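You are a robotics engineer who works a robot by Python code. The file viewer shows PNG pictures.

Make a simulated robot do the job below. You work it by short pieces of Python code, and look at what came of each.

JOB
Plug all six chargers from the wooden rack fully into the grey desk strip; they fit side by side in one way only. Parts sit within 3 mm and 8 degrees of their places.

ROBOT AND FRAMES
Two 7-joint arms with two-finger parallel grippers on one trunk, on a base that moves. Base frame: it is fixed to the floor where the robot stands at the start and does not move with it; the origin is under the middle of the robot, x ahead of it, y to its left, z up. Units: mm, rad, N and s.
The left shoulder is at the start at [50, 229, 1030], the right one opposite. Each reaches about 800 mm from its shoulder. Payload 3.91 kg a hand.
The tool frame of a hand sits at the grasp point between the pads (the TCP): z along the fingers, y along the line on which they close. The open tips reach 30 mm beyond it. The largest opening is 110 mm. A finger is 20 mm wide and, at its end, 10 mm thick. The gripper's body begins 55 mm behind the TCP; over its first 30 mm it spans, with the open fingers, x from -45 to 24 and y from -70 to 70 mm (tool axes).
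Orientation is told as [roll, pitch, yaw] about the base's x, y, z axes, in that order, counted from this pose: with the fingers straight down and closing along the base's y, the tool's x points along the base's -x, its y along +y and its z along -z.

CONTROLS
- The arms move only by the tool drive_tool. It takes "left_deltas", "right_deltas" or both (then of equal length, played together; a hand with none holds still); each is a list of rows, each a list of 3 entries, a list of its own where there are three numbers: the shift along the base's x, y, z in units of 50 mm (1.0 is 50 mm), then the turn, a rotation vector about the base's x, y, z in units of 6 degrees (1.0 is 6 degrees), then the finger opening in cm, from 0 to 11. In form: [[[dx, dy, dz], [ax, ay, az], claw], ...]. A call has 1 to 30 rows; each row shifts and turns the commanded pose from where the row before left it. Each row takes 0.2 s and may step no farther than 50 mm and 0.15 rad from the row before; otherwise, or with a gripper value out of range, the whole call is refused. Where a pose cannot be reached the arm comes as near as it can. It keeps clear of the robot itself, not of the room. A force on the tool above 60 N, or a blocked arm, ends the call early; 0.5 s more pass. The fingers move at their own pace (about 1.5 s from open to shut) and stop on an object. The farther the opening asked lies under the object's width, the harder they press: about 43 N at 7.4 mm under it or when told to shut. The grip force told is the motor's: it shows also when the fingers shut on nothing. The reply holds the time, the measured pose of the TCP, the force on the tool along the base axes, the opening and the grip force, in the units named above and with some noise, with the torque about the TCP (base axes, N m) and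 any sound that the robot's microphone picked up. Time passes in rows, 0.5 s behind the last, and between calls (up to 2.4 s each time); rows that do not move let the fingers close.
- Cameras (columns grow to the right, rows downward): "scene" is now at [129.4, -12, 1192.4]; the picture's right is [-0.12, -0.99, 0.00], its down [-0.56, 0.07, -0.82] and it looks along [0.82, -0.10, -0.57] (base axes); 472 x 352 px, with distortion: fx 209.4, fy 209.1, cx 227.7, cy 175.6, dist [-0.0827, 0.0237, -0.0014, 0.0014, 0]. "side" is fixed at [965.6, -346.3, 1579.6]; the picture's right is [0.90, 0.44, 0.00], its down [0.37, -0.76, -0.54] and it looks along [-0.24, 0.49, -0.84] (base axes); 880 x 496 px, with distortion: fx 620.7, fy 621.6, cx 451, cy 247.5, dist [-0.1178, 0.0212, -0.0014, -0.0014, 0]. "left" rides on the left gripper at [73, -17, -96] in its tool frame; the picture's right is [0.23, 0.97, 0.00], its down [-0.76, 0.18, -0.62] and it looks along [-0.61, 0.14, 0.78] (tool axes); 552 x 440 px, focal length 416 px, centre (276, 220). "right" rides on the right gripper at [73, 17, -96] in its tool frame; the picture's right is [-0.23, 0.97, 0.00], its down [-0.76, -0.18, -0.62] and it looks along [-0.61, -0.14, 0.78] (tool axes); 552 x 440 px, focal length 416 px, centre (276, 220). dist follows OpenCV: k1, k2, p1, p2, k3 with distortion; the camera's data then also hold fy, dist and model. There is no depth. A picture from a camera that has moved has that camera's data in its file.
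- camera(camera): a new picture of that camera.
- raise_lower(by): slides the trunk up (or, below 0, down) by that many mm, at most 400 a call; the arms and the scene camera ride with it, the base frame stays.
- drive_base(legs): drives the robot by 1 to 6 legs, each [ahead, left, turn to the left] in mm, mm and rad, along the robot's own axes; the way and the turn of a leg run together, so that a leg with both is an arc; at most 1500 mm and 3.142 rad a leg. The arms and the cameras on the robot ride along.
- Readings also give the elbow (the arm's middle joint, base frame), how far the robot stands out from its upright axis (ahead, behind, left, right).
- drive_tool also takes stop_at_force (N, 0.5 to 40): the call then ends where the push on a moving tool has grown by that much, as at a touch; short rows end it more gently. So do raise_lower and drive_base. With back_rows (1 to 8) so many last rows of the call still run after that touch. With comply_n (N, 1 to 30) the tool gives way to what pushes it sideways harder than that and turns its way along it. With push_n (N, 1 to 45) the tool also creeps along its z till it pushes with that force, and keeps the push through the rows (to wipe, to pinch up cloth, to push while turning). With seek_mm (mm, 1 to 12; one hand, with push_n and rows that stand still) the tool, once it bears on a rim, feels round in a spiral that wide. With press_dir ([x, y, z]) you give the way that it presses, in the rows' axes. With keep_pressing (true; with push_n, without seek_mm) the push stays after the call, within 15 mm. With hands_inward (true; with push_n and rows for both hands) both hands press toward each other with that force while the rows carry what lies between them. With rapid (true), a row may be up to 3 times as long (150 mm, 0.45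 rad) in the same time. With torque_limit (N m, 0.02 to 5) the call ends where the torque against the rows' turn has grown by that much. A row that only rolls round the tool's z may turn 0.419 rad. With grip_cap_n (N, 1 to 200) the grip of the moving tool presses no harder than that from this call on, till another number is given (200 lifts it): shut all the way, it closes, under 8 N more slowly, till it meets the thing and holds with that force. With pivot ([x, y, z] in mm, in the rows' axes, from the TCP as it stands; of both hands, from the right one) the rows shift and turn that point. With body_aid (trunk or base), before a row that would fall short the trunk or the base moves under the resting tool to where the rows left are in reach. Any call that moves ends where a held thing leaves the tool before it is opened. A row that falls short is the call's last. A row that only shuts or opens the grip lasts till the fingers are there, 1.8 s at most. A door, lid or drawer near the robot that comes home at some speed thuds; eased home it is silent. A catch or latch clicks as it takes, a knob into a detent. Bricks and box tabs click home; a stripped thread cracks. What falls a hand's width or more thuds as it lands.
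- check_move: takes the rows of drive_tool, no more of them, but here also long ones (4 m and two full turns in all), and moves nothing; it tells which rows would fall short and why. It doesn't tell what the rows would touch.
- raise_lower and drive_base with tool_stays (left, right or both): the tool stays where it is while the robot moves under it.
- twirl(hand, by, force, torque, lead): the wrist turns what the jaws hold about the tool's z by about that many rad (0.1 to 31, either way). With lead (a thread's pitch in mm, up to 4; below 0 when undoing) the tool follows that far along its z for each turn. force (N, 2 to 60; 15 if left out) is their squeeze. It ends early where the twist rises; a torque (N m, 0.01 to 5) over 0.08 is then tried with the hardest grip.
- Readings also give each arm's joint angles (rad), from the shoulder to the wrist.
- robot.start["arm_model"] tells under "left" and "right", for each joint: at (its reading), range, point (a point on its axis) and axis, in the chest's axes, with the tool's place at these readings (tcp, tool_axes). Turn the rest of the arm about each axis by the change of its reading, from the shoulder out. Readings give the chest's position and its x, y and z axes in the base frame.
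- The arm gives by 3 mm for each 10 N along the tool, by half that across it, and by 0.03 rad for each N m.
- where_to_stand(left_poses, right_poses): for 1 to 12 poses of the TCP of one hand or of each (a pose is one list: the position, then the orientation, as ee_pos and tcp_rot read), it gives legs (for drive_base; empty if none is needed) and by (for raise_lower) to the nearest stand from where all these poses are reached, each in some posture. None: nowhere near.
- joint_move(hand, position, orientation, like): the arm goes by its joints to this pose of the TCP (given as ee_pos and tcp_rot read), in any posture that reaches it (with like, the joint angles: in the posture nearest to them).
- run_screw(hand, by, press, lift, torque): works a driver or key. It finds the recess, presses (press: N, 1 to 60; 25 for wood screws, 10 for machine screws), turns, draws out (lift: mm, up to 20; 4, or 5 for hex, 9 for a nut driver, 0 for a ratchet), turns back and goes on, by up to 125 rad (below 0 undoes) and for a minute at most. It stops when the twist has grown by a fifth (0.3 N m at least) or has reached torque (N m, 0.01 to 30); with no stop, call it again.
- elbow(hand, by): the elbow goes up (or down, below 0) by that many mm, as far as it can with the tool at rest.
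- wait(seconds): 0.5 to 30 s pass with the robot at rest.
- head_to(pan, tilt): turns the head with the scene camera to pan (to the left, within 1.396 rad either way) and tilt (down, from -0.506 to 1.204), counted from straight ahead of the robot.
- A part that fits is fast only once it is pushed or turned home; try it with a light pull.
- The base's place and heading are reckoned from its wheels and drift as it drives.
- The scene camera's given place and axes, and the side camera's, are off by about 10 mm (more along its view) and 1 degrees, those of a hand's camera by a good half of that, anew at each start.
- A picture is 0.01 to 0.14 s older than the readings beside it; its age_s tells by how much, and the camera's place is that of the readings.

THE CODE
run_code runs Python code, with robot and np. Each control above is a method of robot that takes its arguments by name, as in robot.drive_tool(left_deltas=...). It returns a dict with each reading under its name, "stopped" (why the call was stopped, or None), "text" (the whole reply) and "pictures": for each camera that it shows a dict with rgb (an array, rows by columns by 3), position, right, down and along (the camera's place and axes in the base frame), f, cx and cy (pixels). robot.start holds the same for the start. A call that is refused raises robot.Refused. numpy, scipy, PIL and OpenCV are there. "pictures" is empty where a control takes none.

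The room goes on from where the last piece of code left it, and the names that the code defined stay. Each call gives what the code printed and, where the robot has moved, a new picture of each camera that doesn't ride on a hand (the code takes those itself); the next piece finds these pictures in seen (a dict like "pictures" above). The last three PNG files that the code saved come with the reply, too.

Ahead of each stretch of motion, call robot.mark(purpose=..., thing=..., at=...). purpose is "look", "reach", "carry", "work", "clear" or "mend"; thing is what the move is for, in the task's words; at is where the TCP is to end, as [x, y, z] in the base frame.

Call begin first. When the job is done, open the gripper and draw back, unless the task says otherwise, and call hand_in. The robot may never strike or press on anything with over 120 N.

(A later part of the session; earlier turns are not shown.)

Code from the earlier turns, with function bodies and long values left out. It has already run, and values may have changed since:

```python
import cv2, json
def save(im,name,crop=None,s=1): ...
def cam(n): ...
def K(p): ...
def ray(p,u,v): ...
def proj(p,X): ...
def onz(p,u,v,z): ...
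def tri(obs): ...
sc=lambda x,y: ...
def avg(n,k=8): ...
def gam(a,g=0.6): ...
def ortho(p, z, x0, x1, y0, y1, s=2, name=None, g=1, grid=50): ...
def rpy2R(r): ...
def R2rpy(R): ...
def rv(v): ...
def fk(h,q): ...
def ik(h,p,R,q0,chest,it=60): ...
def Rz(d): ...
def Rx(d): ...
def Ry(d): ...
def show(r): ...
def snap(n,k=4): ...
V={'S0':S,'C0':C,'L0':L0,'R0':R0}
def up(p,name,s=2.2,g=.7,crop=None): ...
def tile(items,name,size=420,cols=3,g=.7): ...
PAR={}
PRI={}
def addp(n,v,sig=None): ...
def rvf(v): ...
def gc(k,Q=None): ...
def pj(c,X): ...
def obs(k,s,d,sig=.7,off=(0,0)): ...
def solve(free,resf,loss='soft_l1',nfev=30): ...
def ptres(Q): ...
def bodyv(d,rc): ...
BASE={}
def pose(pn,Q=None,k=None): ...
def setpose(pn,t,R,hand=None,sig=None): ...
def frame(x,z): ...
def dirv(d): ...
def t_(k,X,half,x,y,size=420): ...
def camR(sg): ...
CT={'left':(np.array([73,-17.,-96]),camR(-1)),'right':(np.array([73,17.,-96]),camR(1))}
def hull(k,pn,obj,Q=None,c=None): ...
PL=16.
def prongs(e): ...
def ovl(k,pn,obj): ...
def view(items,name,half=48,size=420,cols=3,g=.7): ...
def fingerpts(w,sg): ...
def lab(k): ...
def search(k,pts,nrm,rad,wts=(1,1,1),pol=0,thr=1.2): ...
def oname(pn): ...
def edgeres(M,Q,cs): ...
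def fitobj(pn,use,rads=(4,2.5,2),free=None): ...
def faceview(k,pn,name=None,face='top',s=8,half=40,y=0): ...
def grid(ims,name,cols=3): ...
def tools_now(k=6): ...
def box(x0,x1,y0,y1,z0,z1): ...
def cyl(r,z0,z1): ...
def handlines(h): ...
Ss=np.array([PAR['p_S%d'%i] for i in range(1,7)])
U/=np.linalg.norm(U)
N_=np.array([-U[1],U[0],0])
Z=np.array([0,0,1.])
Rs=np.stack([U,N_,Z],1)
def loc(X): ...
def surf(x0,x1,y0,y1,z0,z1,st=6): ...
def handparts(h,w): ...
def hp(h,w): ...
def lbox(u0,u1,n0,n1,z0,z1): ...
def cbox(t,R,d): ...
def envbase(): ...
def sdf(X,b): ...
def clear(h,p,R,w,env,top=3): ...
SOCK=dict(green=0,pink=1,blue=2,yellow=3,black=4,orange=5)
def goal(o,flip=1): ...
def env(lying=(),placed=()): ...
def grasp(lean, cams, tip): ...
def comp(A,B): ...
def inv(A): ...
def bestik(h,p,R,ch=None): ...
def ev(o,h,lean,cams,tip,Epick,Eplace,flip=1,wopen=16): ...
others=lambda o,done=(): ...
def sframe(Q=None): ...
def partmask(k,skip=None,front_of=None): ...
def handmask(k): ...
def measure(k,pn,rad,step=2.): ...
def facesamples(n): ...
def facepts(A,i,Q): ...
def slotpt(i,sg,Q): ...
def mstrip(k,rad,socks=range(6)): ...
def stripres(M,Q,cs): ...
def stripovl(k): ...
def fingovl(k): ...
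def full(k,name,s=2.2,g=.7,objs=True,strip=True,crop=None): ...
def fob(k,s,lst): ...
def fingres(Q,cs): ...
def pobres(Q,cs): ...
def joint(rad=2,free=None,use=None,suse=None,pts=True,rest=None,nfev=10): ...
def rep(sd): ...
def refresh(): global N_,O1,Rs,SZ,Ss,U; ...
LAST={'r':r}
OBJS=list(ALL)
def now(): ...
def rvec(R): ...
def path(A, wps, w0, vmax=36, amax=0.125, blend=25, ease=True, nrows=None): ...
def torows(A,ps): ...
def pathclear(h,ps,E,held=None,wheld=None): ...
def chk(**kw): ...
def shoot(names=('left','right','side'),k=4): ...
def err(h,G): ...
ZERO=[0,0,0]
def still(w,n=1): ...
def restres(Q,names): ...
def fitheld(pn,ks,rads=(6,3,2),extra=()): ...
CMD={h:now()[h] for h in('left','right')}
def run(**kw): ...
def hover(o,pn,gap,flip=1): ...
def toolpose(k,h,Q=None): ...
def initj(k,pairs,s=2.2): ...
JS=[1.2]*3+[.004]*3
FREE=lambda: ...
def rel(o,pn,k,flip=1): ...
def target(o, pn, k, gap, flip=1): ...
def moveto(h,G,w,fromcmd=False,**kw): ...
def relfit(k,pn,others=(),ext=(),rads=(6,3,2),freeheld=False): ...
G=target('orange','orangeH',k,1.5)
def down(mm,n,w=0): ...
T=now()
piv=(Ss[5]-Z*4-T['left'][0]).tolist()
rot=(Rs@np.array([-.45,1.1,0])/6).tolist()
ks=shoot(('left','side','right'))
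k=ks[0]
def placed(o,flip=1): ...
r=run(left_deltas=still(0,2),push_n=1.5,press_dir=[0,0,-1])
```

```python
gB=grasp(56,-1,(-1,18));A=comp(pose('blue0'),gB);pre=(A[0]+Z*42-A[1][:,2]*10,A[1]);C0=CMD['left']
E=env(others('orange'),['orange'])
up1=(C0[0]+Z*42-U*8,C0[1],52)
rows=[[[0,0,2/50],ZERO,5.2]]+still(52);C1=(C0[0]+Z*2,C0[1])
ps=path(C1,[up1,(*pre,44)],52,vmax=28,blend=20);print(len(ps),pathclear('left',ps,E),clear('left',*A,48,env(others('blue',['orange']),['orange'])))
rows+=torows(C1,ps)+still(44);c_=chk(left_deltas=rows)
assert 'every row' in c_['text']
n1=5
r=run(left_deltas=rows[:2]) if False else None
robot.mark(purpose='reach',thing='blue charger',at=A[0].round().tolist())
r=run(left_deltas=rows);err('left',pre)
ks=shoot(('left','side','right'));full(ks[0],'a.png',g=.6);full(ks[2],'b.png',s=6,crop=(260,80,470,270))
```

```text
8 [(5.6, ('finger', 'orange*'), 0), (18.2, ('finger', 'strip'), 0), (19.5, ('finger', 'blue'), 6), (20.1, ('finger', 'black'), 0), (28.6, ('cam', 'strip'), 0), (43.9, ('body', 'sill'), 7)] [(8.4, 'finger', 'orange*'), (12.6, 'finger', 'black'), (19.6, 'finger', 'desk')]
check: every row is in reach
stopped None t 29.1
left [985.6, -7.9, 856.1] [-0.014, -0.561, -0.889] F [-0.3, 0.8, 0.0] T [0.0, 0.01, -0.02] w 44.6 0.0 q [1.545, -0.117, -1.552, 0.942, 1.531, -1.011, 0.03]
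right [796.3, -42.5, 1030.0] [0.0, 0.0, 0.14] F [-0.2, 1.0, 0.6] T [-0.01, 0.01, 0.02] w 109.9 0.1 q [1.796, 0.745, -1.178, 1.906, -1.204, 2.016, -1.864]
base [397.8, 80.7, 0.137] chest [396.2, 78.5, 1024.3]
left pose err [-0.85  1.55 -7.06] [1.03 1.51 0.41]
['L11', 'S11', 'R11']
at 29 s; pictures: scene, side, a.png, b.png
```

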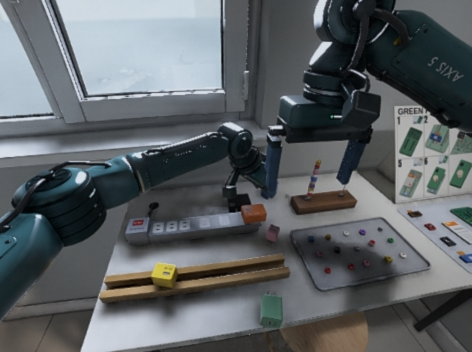

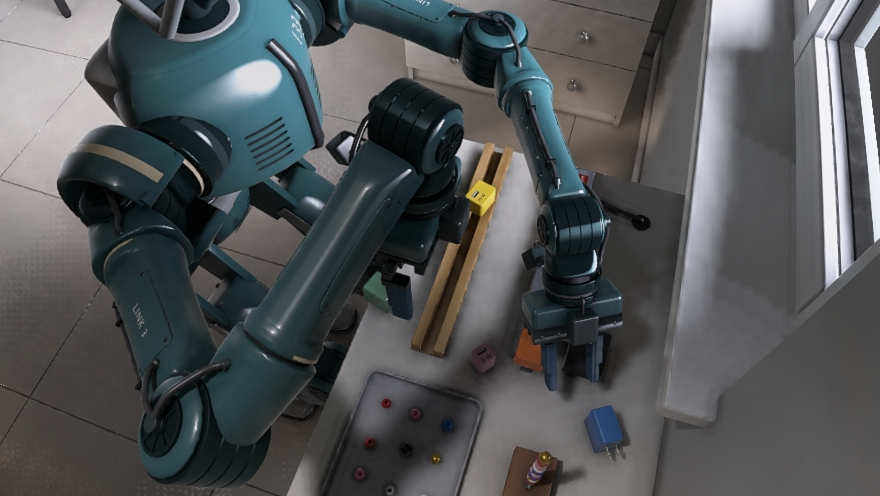

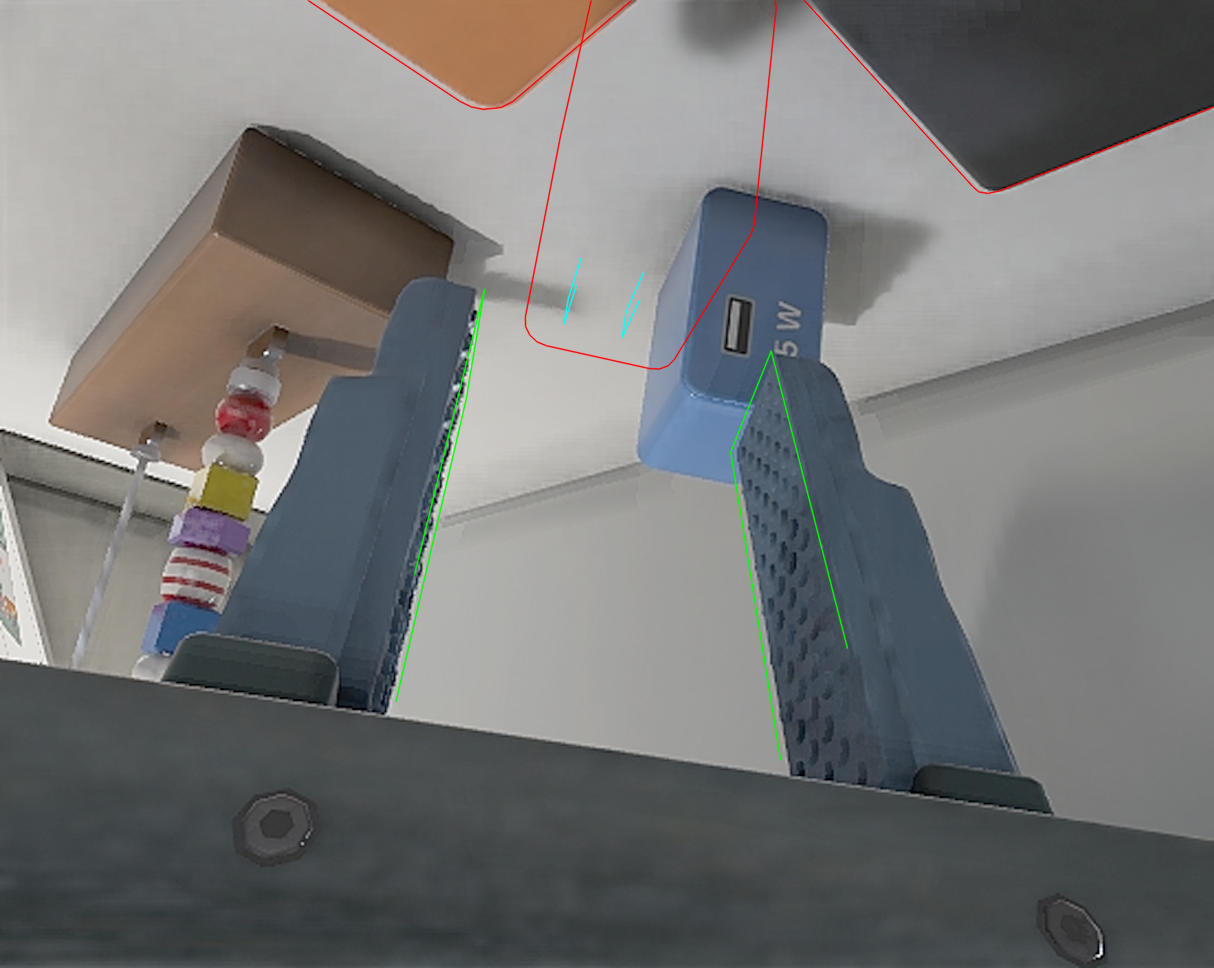

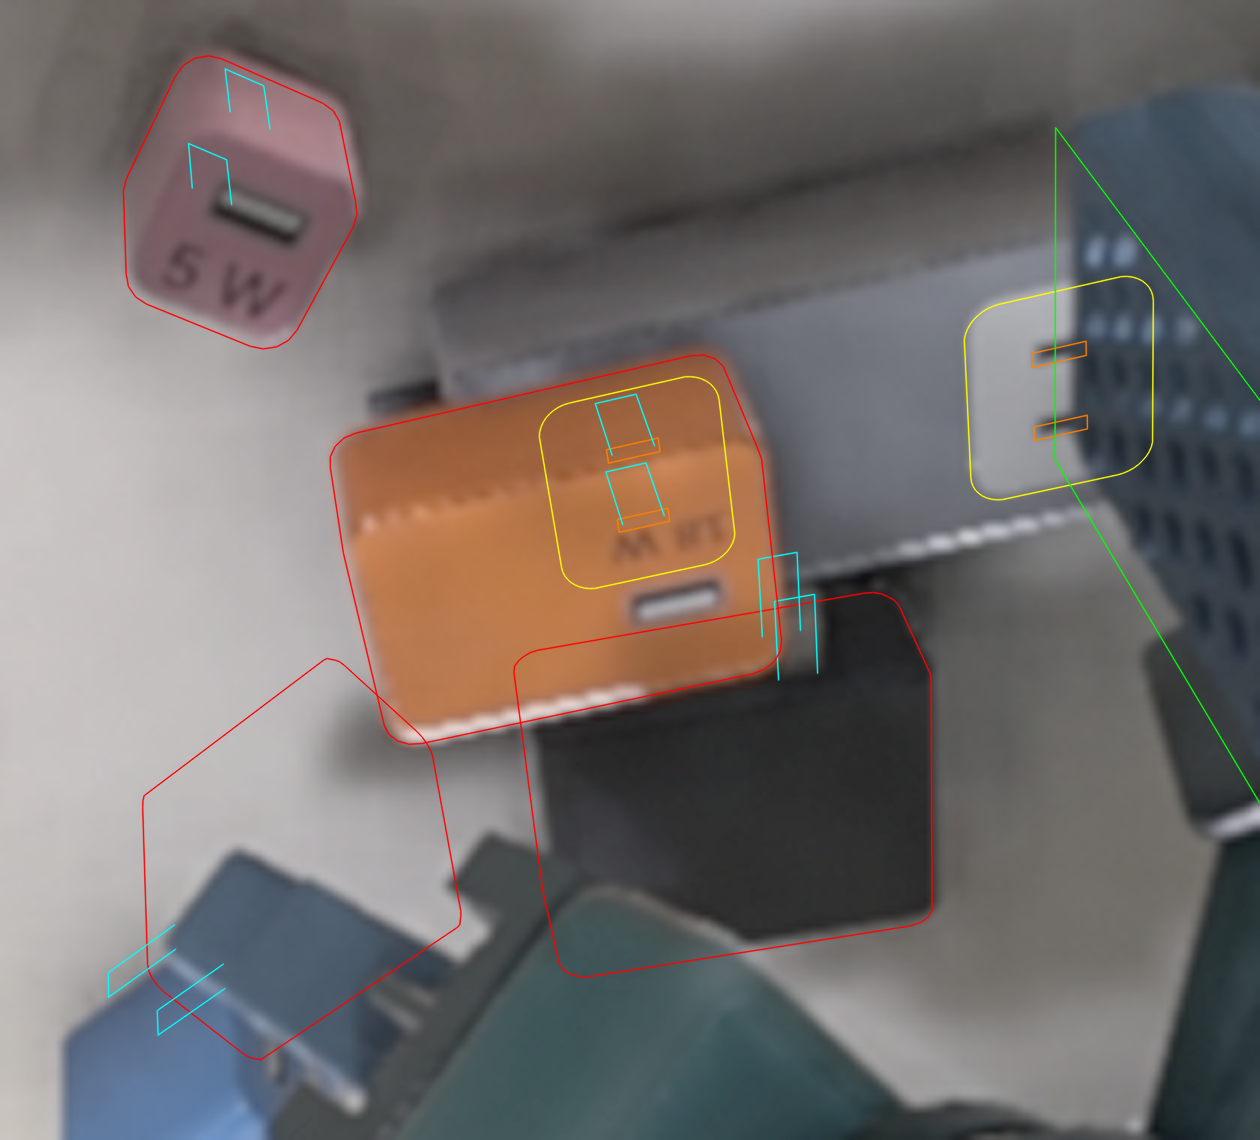

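```python
print(r['text'][-300:])
V['S11b']=snap('side',4)
a=cv2.absdiff(V['S11']['rgb'],V['S10']['rgb']);save(gam(a,.6),'a.png',(340,120,700,496),3)
c=gc('S11');a1=onz(c,603,422,PAR['dz'][0]+52);a0=onz(c,568,391,PAR['dz'][0]+52);print(a1-a0)
t,R=pose('blue0');setpose('blue2',t+(a1-a0),Rz(3)@R)
_rr2=restres
def restres(Q,names):
    out=list(_rr2(Q,names))
    for pn in names:
        if pn=='blue2':
            t,R=pose(pn,Q);out+=[R[0,0]/.003,R[1,0]/.003,(t[2]-Q['d_blue'][0]/2-Q['dz'][0])/.3]
    return np.array(out)
OBJS[OBJS.index('blue0')]='blue2'
for k in ks: V[k]['objs']=list(OBJS)
PRI['j_L11']=(np.zeros(6),np.array(JS))
for rad in(2,2,2): sd=joint(rad,free=['blue2'],use=[('S11','blue2')],suse=[],pts=False,rest=['blue2'])
for rad in(8,4,2): sd=joint(rad,free=['blue2','j_L11'],use=[('S11','blue2'),('L11','blue2'),('L11','orange1'),('L11','black0')],suse=[],pts=False,rest=['blue2'])
rep(sd);t,R=pose('blue2');print(loc(t+R[:,2]*22.5),(Rs.T@R).T)
view([('S11','blue2'),('L11','blue2'),('S11','pink0'),('S11','yellow0'),('S11','orange1'),('R11','blue2')],'b.png')
```

```text
967]
trunk travel left (down, up): [-244.0, 259.0]
robot x, y, heading: [397.8, 80.7, 0.137]
stands out: [614.0, 295.0, 295.0, 494.0]
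chest position: [396.2, 78.5, 1024.3]
chest axes: [[0.9904, 0.1384, 0.0], [-0.1384, 0.9904, 0.0001], [0.0, -0.0001, 1.0]]
head pan, tilt: [-0.12, 0.6]
stops so far: 1
[ 55.419 -18.655   0.   ]
[('S11', 'blue2', 69, 0.14), ('L11', 'blue2', 96, 0.14), ('L11', 'orange1', 56, 0.09), ('L11', 'black0', 74, 0.3)]
blue2 [1070.231  -62.644  786.568   -0.001    0.      -0.031] [0.2 0.2 0.2]
j_L11 [-0.554  0.094  0.534 -0.003  0.001 -0.002] [0.2 0.4 0.3]
[330.629 115.765 786.554] [[-0.001  0.     1.   ]
 [-0.505  0.863 -0.   ]
 [-0.863 -0.505 -0.001]]
at 29 s; pictures: a.png, b.png
```

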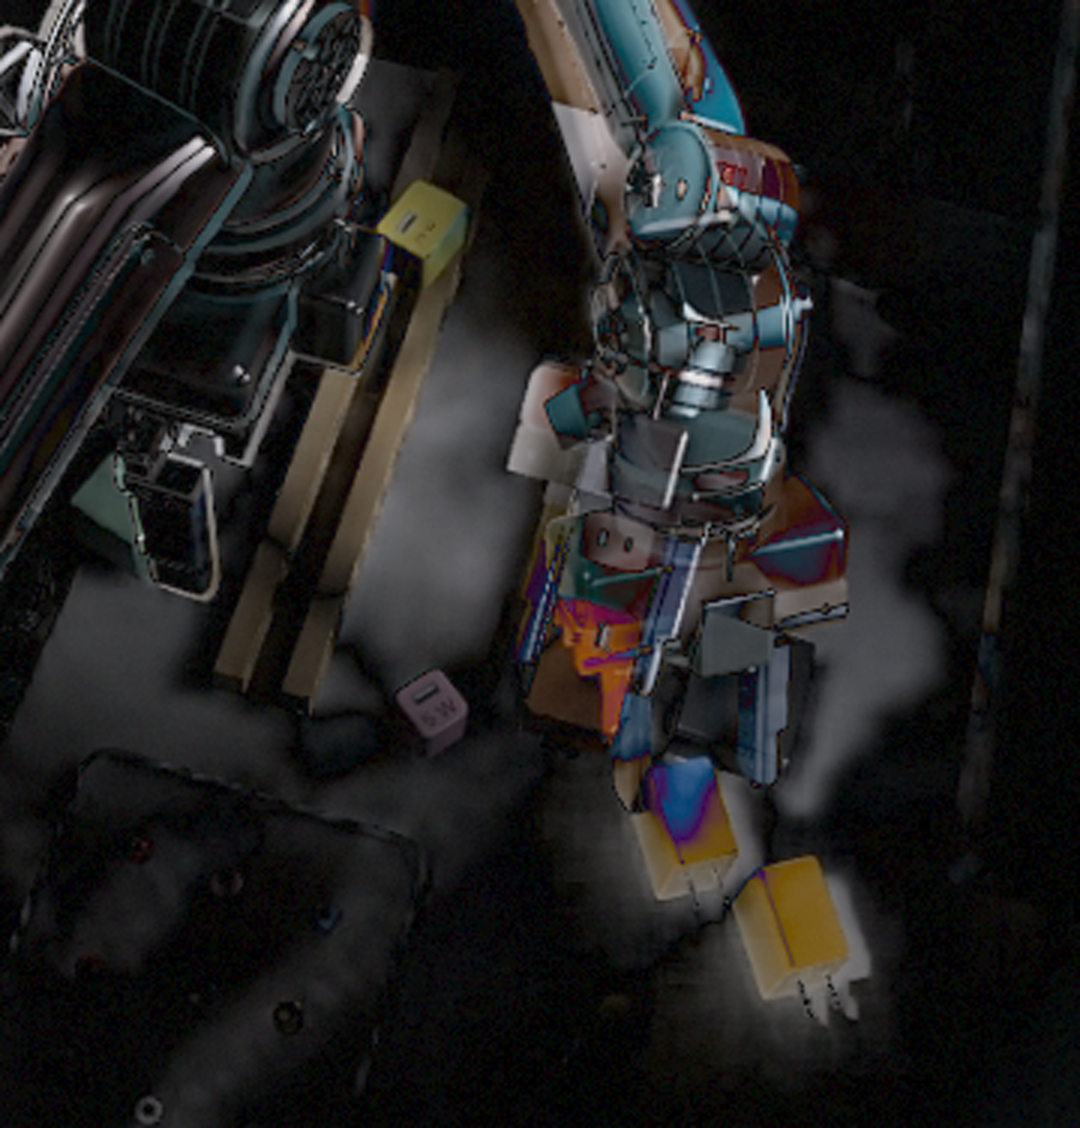

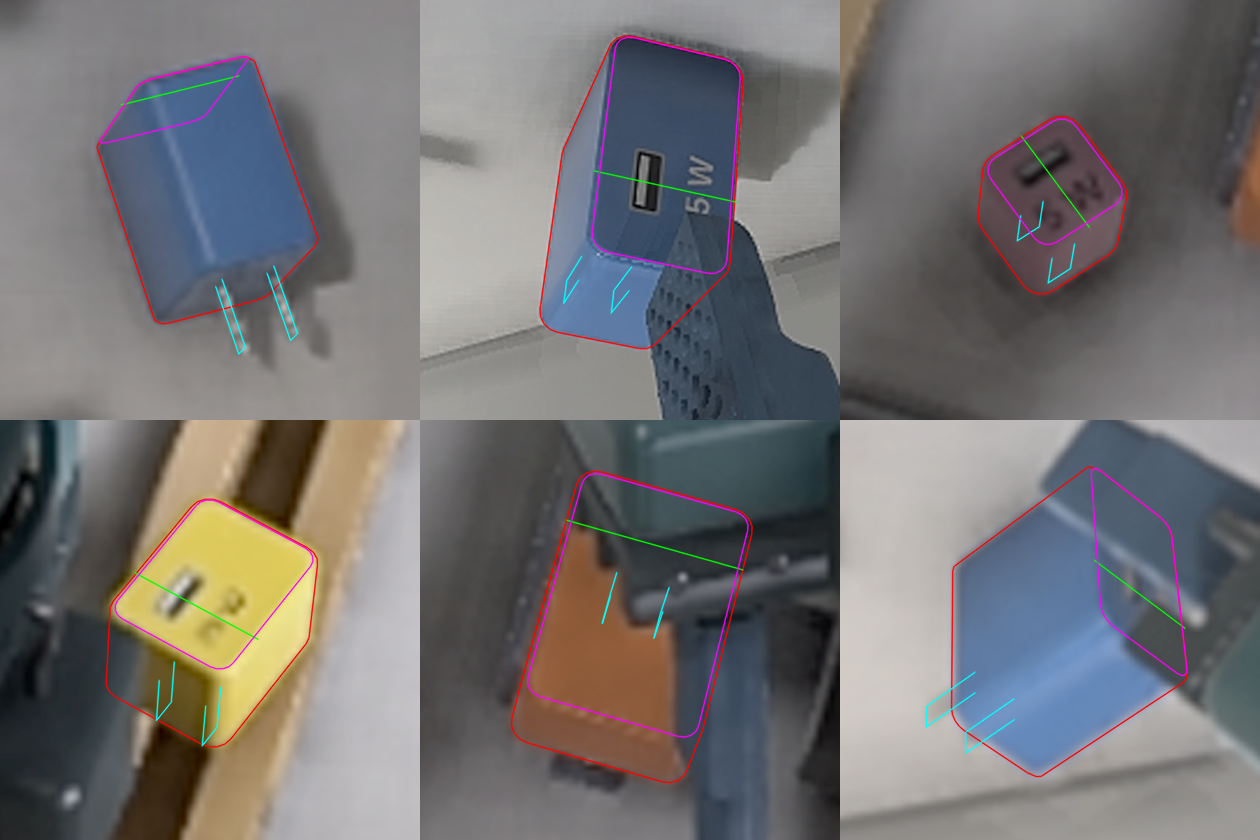

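```python
CUR={o:o+'0' for o in SOCK};CUR['blue']='blue2'
def env(lying=(),placed=()):
    E=envbase()
    for o in lying: E[o]=cbox(*pose(CUR[o]),PAR['d_'+o])
    for o in placed: E[o+'*']=cbox(*goal(o),PAR['d_'+o])
    return E
def ev(o,h,lean,cams,tip,Epick,Eplace,flip=1,wopen=16):
    g=grasp(lean,cams,tip);w=PAR['d_'+o][1];A=comp(pose(CUR[o]),g);B=comp(goal(o,flip),g)
    print(o,h,'lean',lean,'cam',cams,tip)
    for nm,X,E in(('pick',A,Epick),('place',B,Eplace)):
        q,e,er,el=bestik(h,*X);print('   ',nm,X[0].round(),clear(h,*X,w+wopen,E),'ik',round(e,1),round(er,2),q.round(2),el.round())
    return A
CH=(np.array([396.5,78.5,1024.]),Rz(np.degrees(.139)))
CMD['left']=now()['left'];E=env(others('blue',['orange']),['orange'])
for lean,tip in((35,(2,18)),(40,(2,18)),(45,(0,18)),(50,(0,18))):
    A=ev('blue','left',lean,-1,tip,E,E);chk(left_deltas=torows(CMD['left'],[(*A,44)]))
```

```text
blue left lean 35 cam -1 (2, 18)
    pick [1043.  -30.  806.] [(-9.0, 'cam', 'strip'), (-6.3, 'cam', 'orange*'), (5.2, 'cam', 'black')] ik 0.0 0.0 [ 1.18 -0.21 -1.13  0.72  1.18 -0.66 -0.3 ] [703. 270. 918.]
    place [898. 206. 833.] [(12.3, 'finger', 'strip'), (42.3, 'finger', 'desk'), (45.8, 'body', 'block')] ik 0.0 0.0 [ 1.18  0.55 -1.11  1.53  1.61 -1.32  2.45] [647. 494. 929.]
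check: every row is in reach
blue left lean 40 cam -1 (2, 18)
    pick [1044.  -31.  808.] [(-7.4, 'cam', 'orange*'), (4.2, 'cam', 'strip'), (6.9, 'cam', 'black')] ik 0.0 0.0 [ 1.23 -0.26 -1.13  0.63  1.2  -0.75 -0.31] [706. 255. 934.]
    place [898. 208. 832.] [(11.6, 'finger', 'strip'), (37.7, 'body', 'block'), (41.6, 'finger', 'desk')] ik 0.0 0.0 [ 1.16  0.59 -1.1   1.54  1.68 -1.24  2.39] [638. 503. 924.]
check: every row is in reach
blue left lean 45 cam -1 (0, 18)
    pick [1045.  -32.  808.] [(-6.4, 'cam', 'orange*'), (14.8, 'cam', 'black'), (17.0, 'cam', 'strip')] ik 0.0 0.0 [ 1.36 -0.32 -1.38  0.48  1.49 -0.75 -0.34] [710. 238. 967.]
    place [898. 208. 830.] [(10.9, 'finger', 'strip'), (29.7, 'body', 'block'), (41.0, 'finger', 'desk')] ik 0.0 0.0 [ 1.13  0.62 -1.1   1.54  1.75 -1.17  2.33] [631. 509. 919.]
check: every row is in reach
blue left lean 50 cam -1 (0, 18)
    pick [1046.  -34.  810.] [(4.6, 'cam', 'orange*'), (16.9, 'body', 'sill'), (19.5, 'finger', 'desk')] ik 2.9 0.01 [ 1.44 -0.4  -1.57  0.32  1.74 -0.8  -0.4 ] [706. 212. 986.]
    place [897. 210. 828.] [(10.3, 'finger', 'strip'), (21.4, 'body', 'block'), (38.2, 'body', 'strip')] ik 0.0 0.0 [ 0.99  0.59 -0.93  1.53  1.72 -1.21  2.27] [620. 501. 888.]
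check: left hand would fall short: row 1 (row 1: joint 2 at its end (1 is at the shoulder); short by 4.0 mm and 0.0 rad; the last pose is in reach with the trunk moved by -50.0 mm; with body_aid the robot looks for a place from which the rows are in reach)
at 29 s; pictures: scene, side
```

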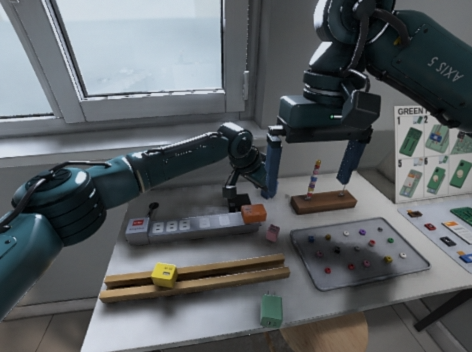

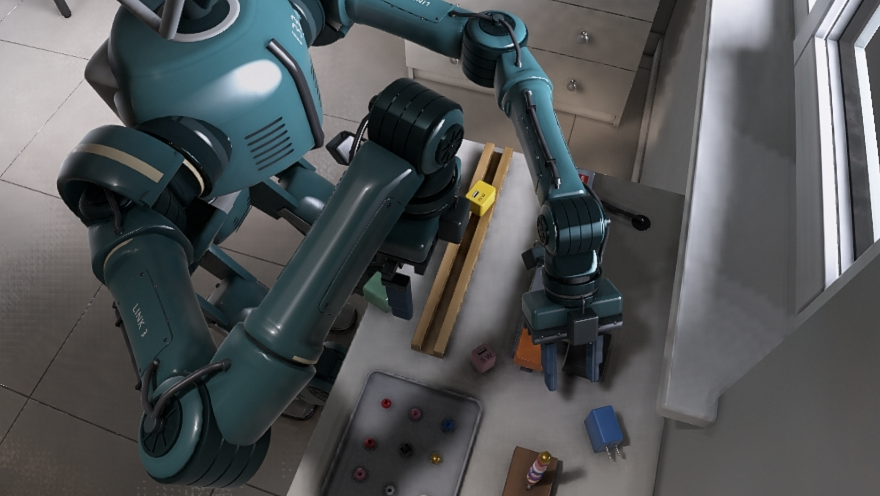

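```python
for lean,tip in((48,(6,23)),(50,(6,23)),(50,(7,25)),(52,(7,25))):
    A=ev('blue','left',lean,-1,tip,E,E);C0=CMD['left']
    ps=path(C0,[(A[0]-A[1][:,2]*32+Z*3,A[1],46),(*A,44)],44,vmax=22,blend=15)
    print(pathclear('left',ps,env(others('orange'),['orange'])));chk(left_deltas=torows(C0,ps))
```

```text
blue left lean 48 cam -1 (6, 23)
    pick [1043.  -29.  815.] [(5.1, 'cam', 'orange*'), (19.4, 'body', 'sill'), (25.3, 'finger', 'desk')] ik 0.0 0.0 [ 1.33 -0.35 -1.14  0.46  1.24 -0.88 -0.35] [707. 229. 964.]
    place [896. 215. 834.] [(15.6, 'finger', 'strip'), (29.4, 'body', 'block'), (45.6, 'finger', 'desk')] ik 0.0 0.0 [ 1.12  0.65 -1.1   1.54  1.81 -1.14  2.28] [624. 516. 919.]
[(5.1, ('cam', 'orange*'), 5), (8.6, ('finger', 'blue'), 2), (18.0, ('body', 'sill'), 3), (25.3, ('finger', 'desk'), 5), (29.6, ('finger', 'orange*'), 0), (34.9, ('finger', 'black'), 0)]
check: every row is in reach
blue left lean 50 cam -1 (6, 23)
    pick [1043.  -30.  816.] [(9.8, 'cam', 'orange*'), (16.7, 'body', 'sill'), (25.5, 'finger', 'desk')] ik 0.0 0.0 [ 1.4  -0.39 -1.32  0.35  1.47 -0.86 -0.39] [706. 215. 981.]
    place [896. 216. 833.] [(15.3, 'finger', 'strip'), (26.2, 'body', 'block'), (43.2, 'body', 'strip')] ik 0.0 0.0 [ 1.    0.6  -0.92  1.54  1.73 -1.22  2.27] [618. 505. 890.]
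[(8.8, ('finger', 'blue'), 2), (9.8, ('cam', 'orange*'), 5), (14.9, ('body', 'sill'), 3), (25.5, ('finger', 'desk'), 5), (29.9, ('finger', 'orange*'), 0), (35.1, ('finger', 'black'), 0)]
check: every row is in reach
blue left lean 50 cam -1 (7, 25)
    pick [1042.  -28.  817.] [(10.5, 'cam', 'orange*'), (17.3, 'body', 'sill'), (26.5, 'finger', 'desk')] ik 0.0 0.0 [ 1.35 -0.38 -1.14  0.4   1.25 -0.91 -0.36] [706. 220. 972.]
    place [896. 217. 835.] [(17.3, 'finger', 'strip'), (28.2, 'body', 'block'), (45.3, 'body', 'strip')] ik 0.0 0.0 [ 1.    0.61 -0.92  1.54  1.73 -1.23  2.28] [618. 506. 891.]
[(9.1, ('finger', 'blue'), 4), (10.5, ('cam', 'orange*'), 5), (15.3, ('body', 'sill'), 3), (26.5, ('finger', 'desk'), 5), (29.7, ('finger', 'orange*'), 0), (35.1, ('finger', 'black'), 0)]
check: every row is in reach
blue left lean 52 cam -1 (7, 25)
    pick [1043.  -29.  817.] [(14.7, 'body', 'sill'), (15.2, 'cam', 'orange*'), (26.8, 'finger', 'desk')] ik 1.5 0.01 [ 1.46 -0.4  -1.57  0.33  1.73 -0.85 -0.38] [707. 212. 993.]
    place [896. 218. 834.] [(17.1, 'finger', 'strip'), (24.9, 'body', 'block'), (42.0, 'body', 'strip')] ik 0.0 0.0 [ 1.09  0.67 -1.09  1.54  1.88 -1.1   2.22] [617. 521. 916.]
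[(9.1, ('finger', 'blue'), 4), (12.5, ('body', 'sill'), 3), (15.2, ('cam', 'orange*'), 5), (26.8, ('finger', 'desk'), 5), (30.0, ('finger', 'orange*'), 0), (35.3, ('finger', 'black'), 0)]
check: every row is in reach
at 29 s; pictures: scene, side
```

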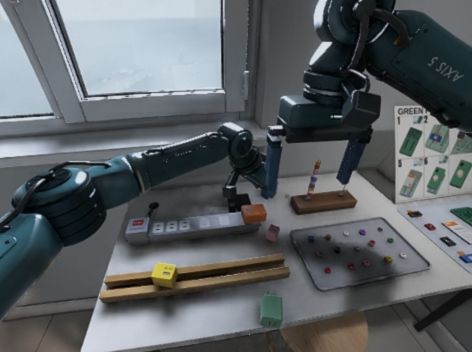

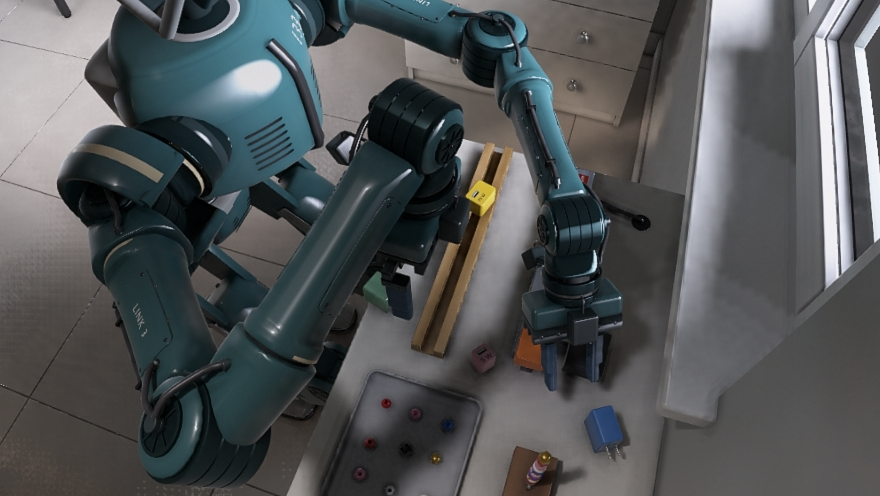

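```python
gB=grasp(49,-1,(6.5,24));A=comp(pose('blue2'),gB);C0=CMD['left']
ps=path(C0,[(A[0]-A[1][:,2]*32+Z*3,A[1],48),(*A,48)],44,vmax=20,blend=15)
robot.mark(purpose='reach',thing='blue charger',at=A[0].round().tolist())
r=run(left_deltas=torows(C0,ps)+still(48));err('left',A)
ks=shoot(('left','side'));full(ks[0],'a.png',g=.6)
```

```text
stopped None t 30.7
left [1040.8, -30.9, 814.8] [-0.004, -0.721, -0.888] F [0.9, 1.4, 1.1] T [0.0, -0.01, 0.0] w 47.4 0.0 q [1.405, -0.346, -1.478, 0.428, 1.607, -0.799, -0.358]
right [796.3, -42.5, 1029.8] [0.0, 0.0, 0.14] F [-0.4, 0.2, -0.1] T [0.0, -0.01, -0.01] w 109.9 0.1 q [1.775, 0.752, -1.178, 1.923, -1.22, 2.004, -1.862]
base [397.8, 80.7, 0.137] chest [397.0, 77.4, 1031.0]
left pose err [ 0.19 -3.12 -0.21] [-0.31 -0.09 -0.58]
['L12', 'S12']
at 31 s; pictures: scene, side, a.png
```

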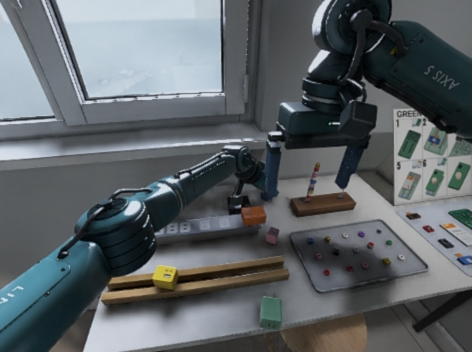

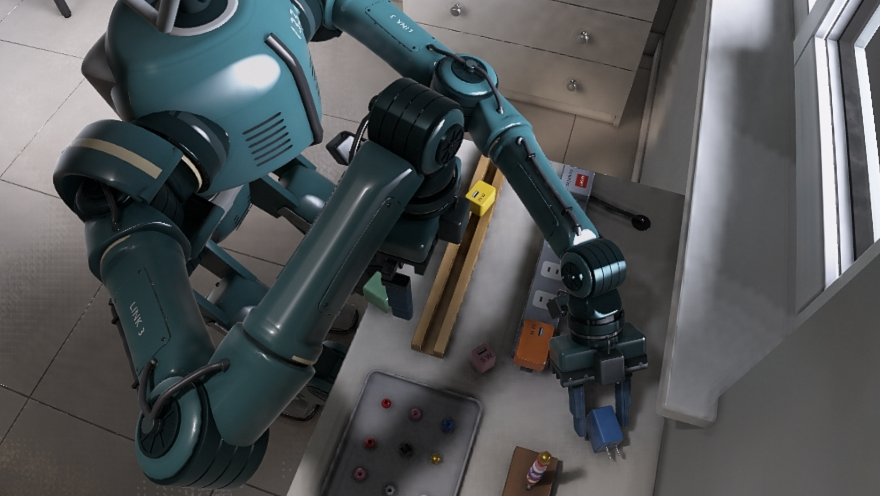

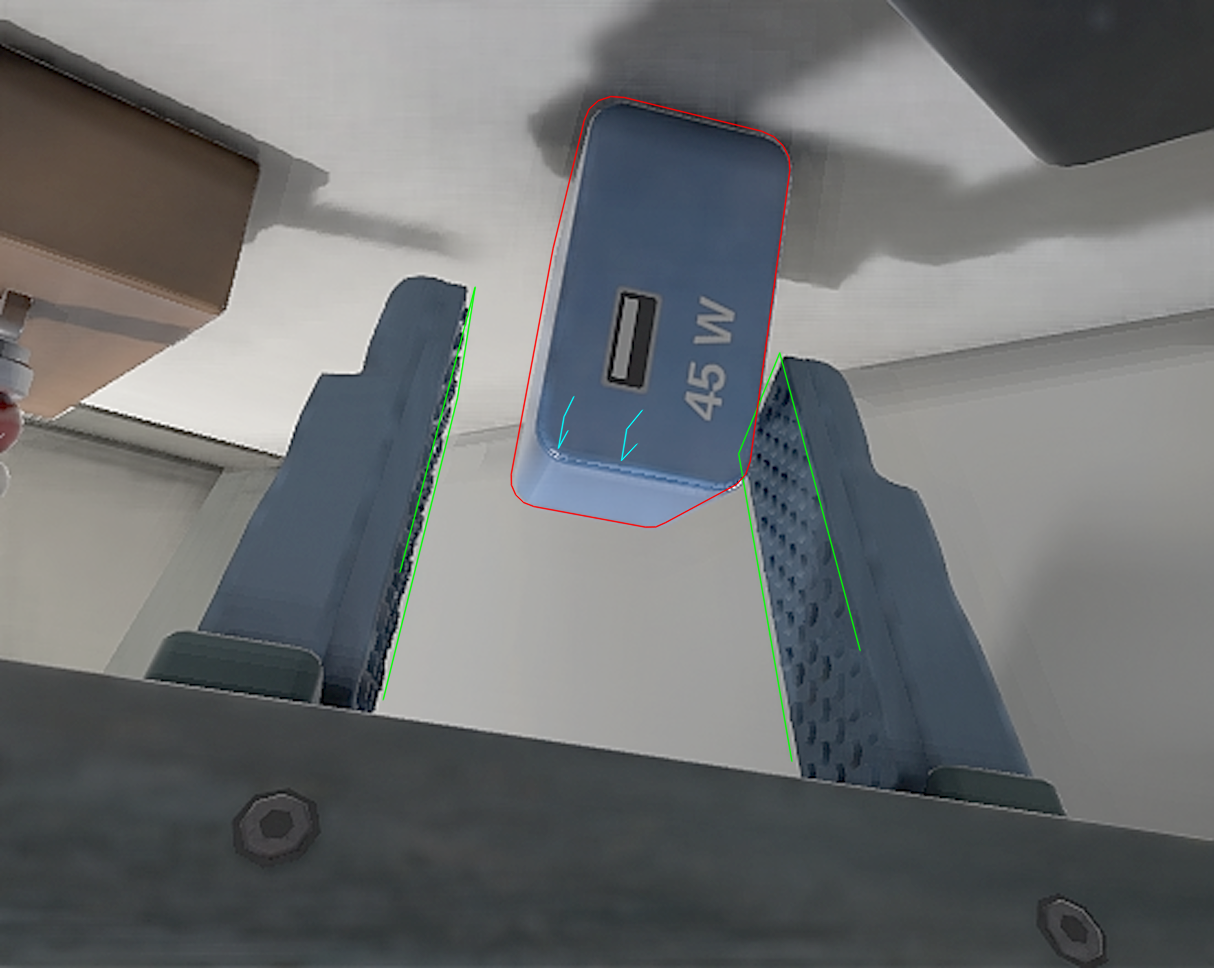

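```python
r=run(left_deltas=[[(np.array([.5,1.5,0])/50).tolist(),ZERO,4.0]]+still(0));err('left',A);err('left',CMD['left'])
def held(o,h,ax=1):
    OBJS.remove(CUR[o]);OBJS.append(o+'H');T=now();setpose(o+'H',*comp(inv(T[h]),pose(CUR[o])),hand=h);BASE[o+'H']['ax']=ax
    t,R=pose(o+'H');PAR[o+'H'][1]-=(t+R[:,2]*PAR['d_'+o][2]/2)[1]
held('blue','left')
ks=shoot(('left','side'));k=ks[0];V[k]['fmask']=False
for rad in(6,3,2): sd=joint(rad,free=['blueH'],use=[(k,'blueH'),(ks[1],'blueH')],suse=[],pts=False,rest=['blueH'])
rep(sd);full(k,'a.png',g=.6)
CMD['left']=now()['left'];A=CMD['left'];B=hover('blue','blueH',6)
m1=(A[0]+Z*30-A[1][:,2]*25-N_*12,A[1],0);m2=(B[0]+Z*30+U*15+N_*10,B[1],0)
ps=path(A,[m1,m2,(*B,0)],0);print(len(ps),pathclear('left',ps,env(others('blue',['orange']),['orange']),'blueH',34));c_=chk(left_deltas=torows(A,ps));print(B[0],R2rpy(B[1]))
```

```text
stopped None t 31.3
left [1042.1, -29.4, 814.7] [-0.004, -0.721, -0.888] F [-0.3, -0.6, -0.5] T [-0.02, 0.01, 0.0] w 29.2 43.1 q [1.405, -0.342, -1.477, 0.431, 1.607, -0.801, -0.36]
right [796.3, -42.5, 1029.8] [0.0, 0.0, 0.14] F [0.3, 0.0, -0.6] T [0.0, 0.0, 0.02] w 109.9 0.0 q [1.775, 0.752, -1.178, 1.923, -1.22, 2.004, -1.862]
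base [397.8, 80.7, 0.137] chest [397.1, 77.4, 1030.9]
left pose err [ 0.31 -0.43  0.41] [-0.33 -0.15 -0.51]
left pose err [-0.19 -1.93  0.41] [-0.33 -0.15 -0.51]
['L13', 'S13']
[('L13', 'blueH', 173, 0.41), ('S13', 'blueH', 35, 0.92)]
blueH [-14.12    0.543  50.869  -0.013  -0.01   -0.004] [0.2 0.1 0.2]
27 [(6.0, ('held', 'strip'), 26), (10.3, ('held', 'orange*'), 10), (12.3, ('held', 'desk'), 0), (15.2, ('held', 'black'), 8), (15.9, ('body', 'sill'), 1), (18.8, ('cam', 'orange*'), 0)]
check: every row is in reach
[895.691 216.32  856.546] [-0.032  0.859  1.716]
at 31 s; pictures: scene, side, a.png
```

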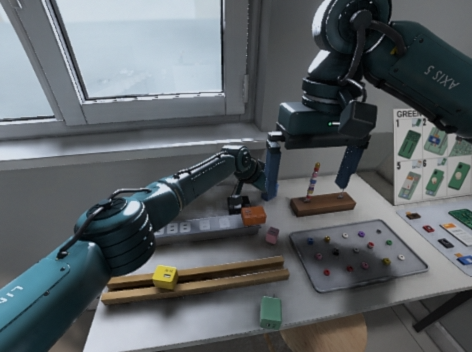

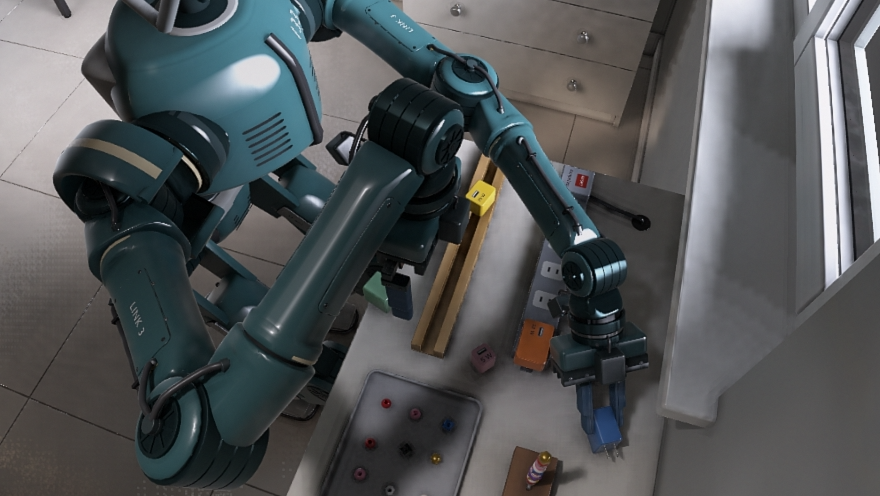

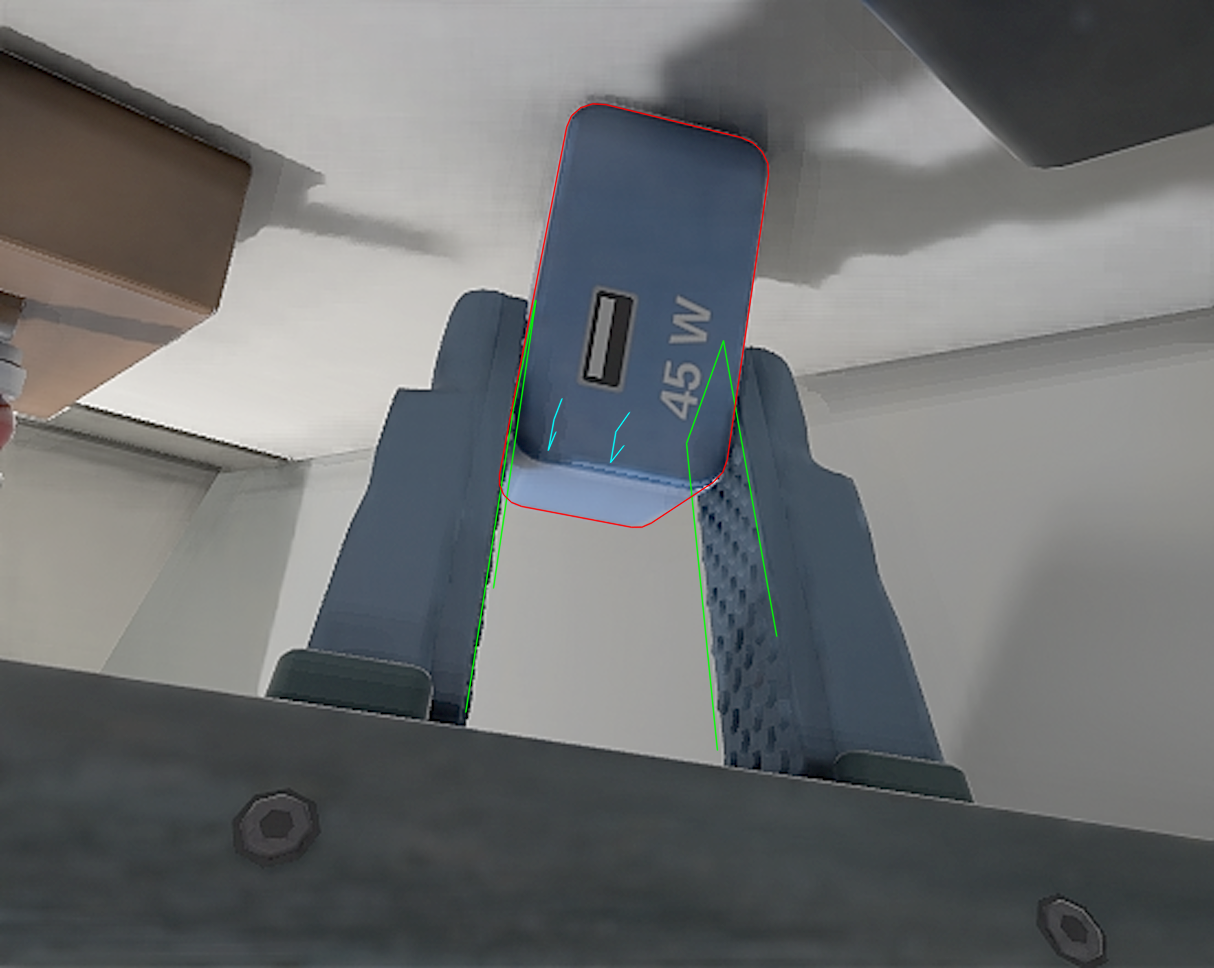

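```python
def handenv(h,X=None,w=110):
    p,R=X or CMD[h]
    mk=lambda c,hf:(p+R@np.array(c,float),R,np.array(hf,float))
    return {h+'_f1':mk((0,w/2+8,-12),(10,8,43)),h+'_f2':mk((0,-w/2-8,-12),(10,8,43)),h+'_body':mk((-10,0,-79),(35,66,24)),h+'_wrist':mk((0,0,-170),(50,50,70)),h+'_cam':mk(CT[h][0]+[8,0,-10],(24,22,24))}
m1=(A[0]+Z*40-A[1][:,2]*25-N_*16,A[1],0)
ps=path(A,[m1,m2,(*B,0)],0,amax=.135);E=env(others('blue',['orange']),['orange']);E.update(handenv('right'))
print(len(ps),pathclear('left',ps,E,'blueH',34),pathclear('left',ps,handenv('right'),'blueH',34)[:1]);c_=chk(left_deltas=torows(A,ps));assert 'every row' in c_['text']
robot.mark(purpose='carry',thing='blue charger',at=hover('blue','blueH',-PL)[0].round().tolist())
r=run(left_deltas=torows(A,ps)+still(0,2));err('left',B)
ks=shoot(('left','side'));k=ks[0];V[k]['fmask']=False
full(k,'a.png',g=.7);full(ks[1],'b.png',s=7,crop=(510,160,620,310))
```

```text
25 [(6.0, ('held', 'strip'), 24), (12.7, ('held', 'desk'), 0), (14.5, ('held', 'orange*'), 9), (15.5, ('body', 'sill'), 1), (19.2, ('cam', 'orange*'), 0), (22.2, ('held', 'black'), 8)] [(76.5, ('cam', 'right_f1'), 10)]
check: every row is in reach
stopped None t 36.8
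left [894.7, 216.5, 856.6] [-0.024, 0.862, 1.721] F [-0.3, 0.5, -1.2] T [0.06, -0.01, -0.02] w 29.1 42.7 q [1.349, 0.728, -1.403, 1.573, 2.042, -0.965, 2.224]
right [795.4, -43.9, 1029.2] [0.0, 0.0, 0.14] F [-0.1, 0.3, 0.1] T [0.01, 0.0, 0.02] w 109.9 0.0 q [1.778, 0.747, -1.173, 1.916, -1.215, 2.012, -1.862]
base [397.8, 80.7, 0.137] chest [397.7, 78.4, 1028.1]
left pose err [-0.07 -0.07 -0.39] [-0.19  0.32 -0.02]
['L14', 'S14']
at 37 s; pictures: scene, side, a.png, b.png
```

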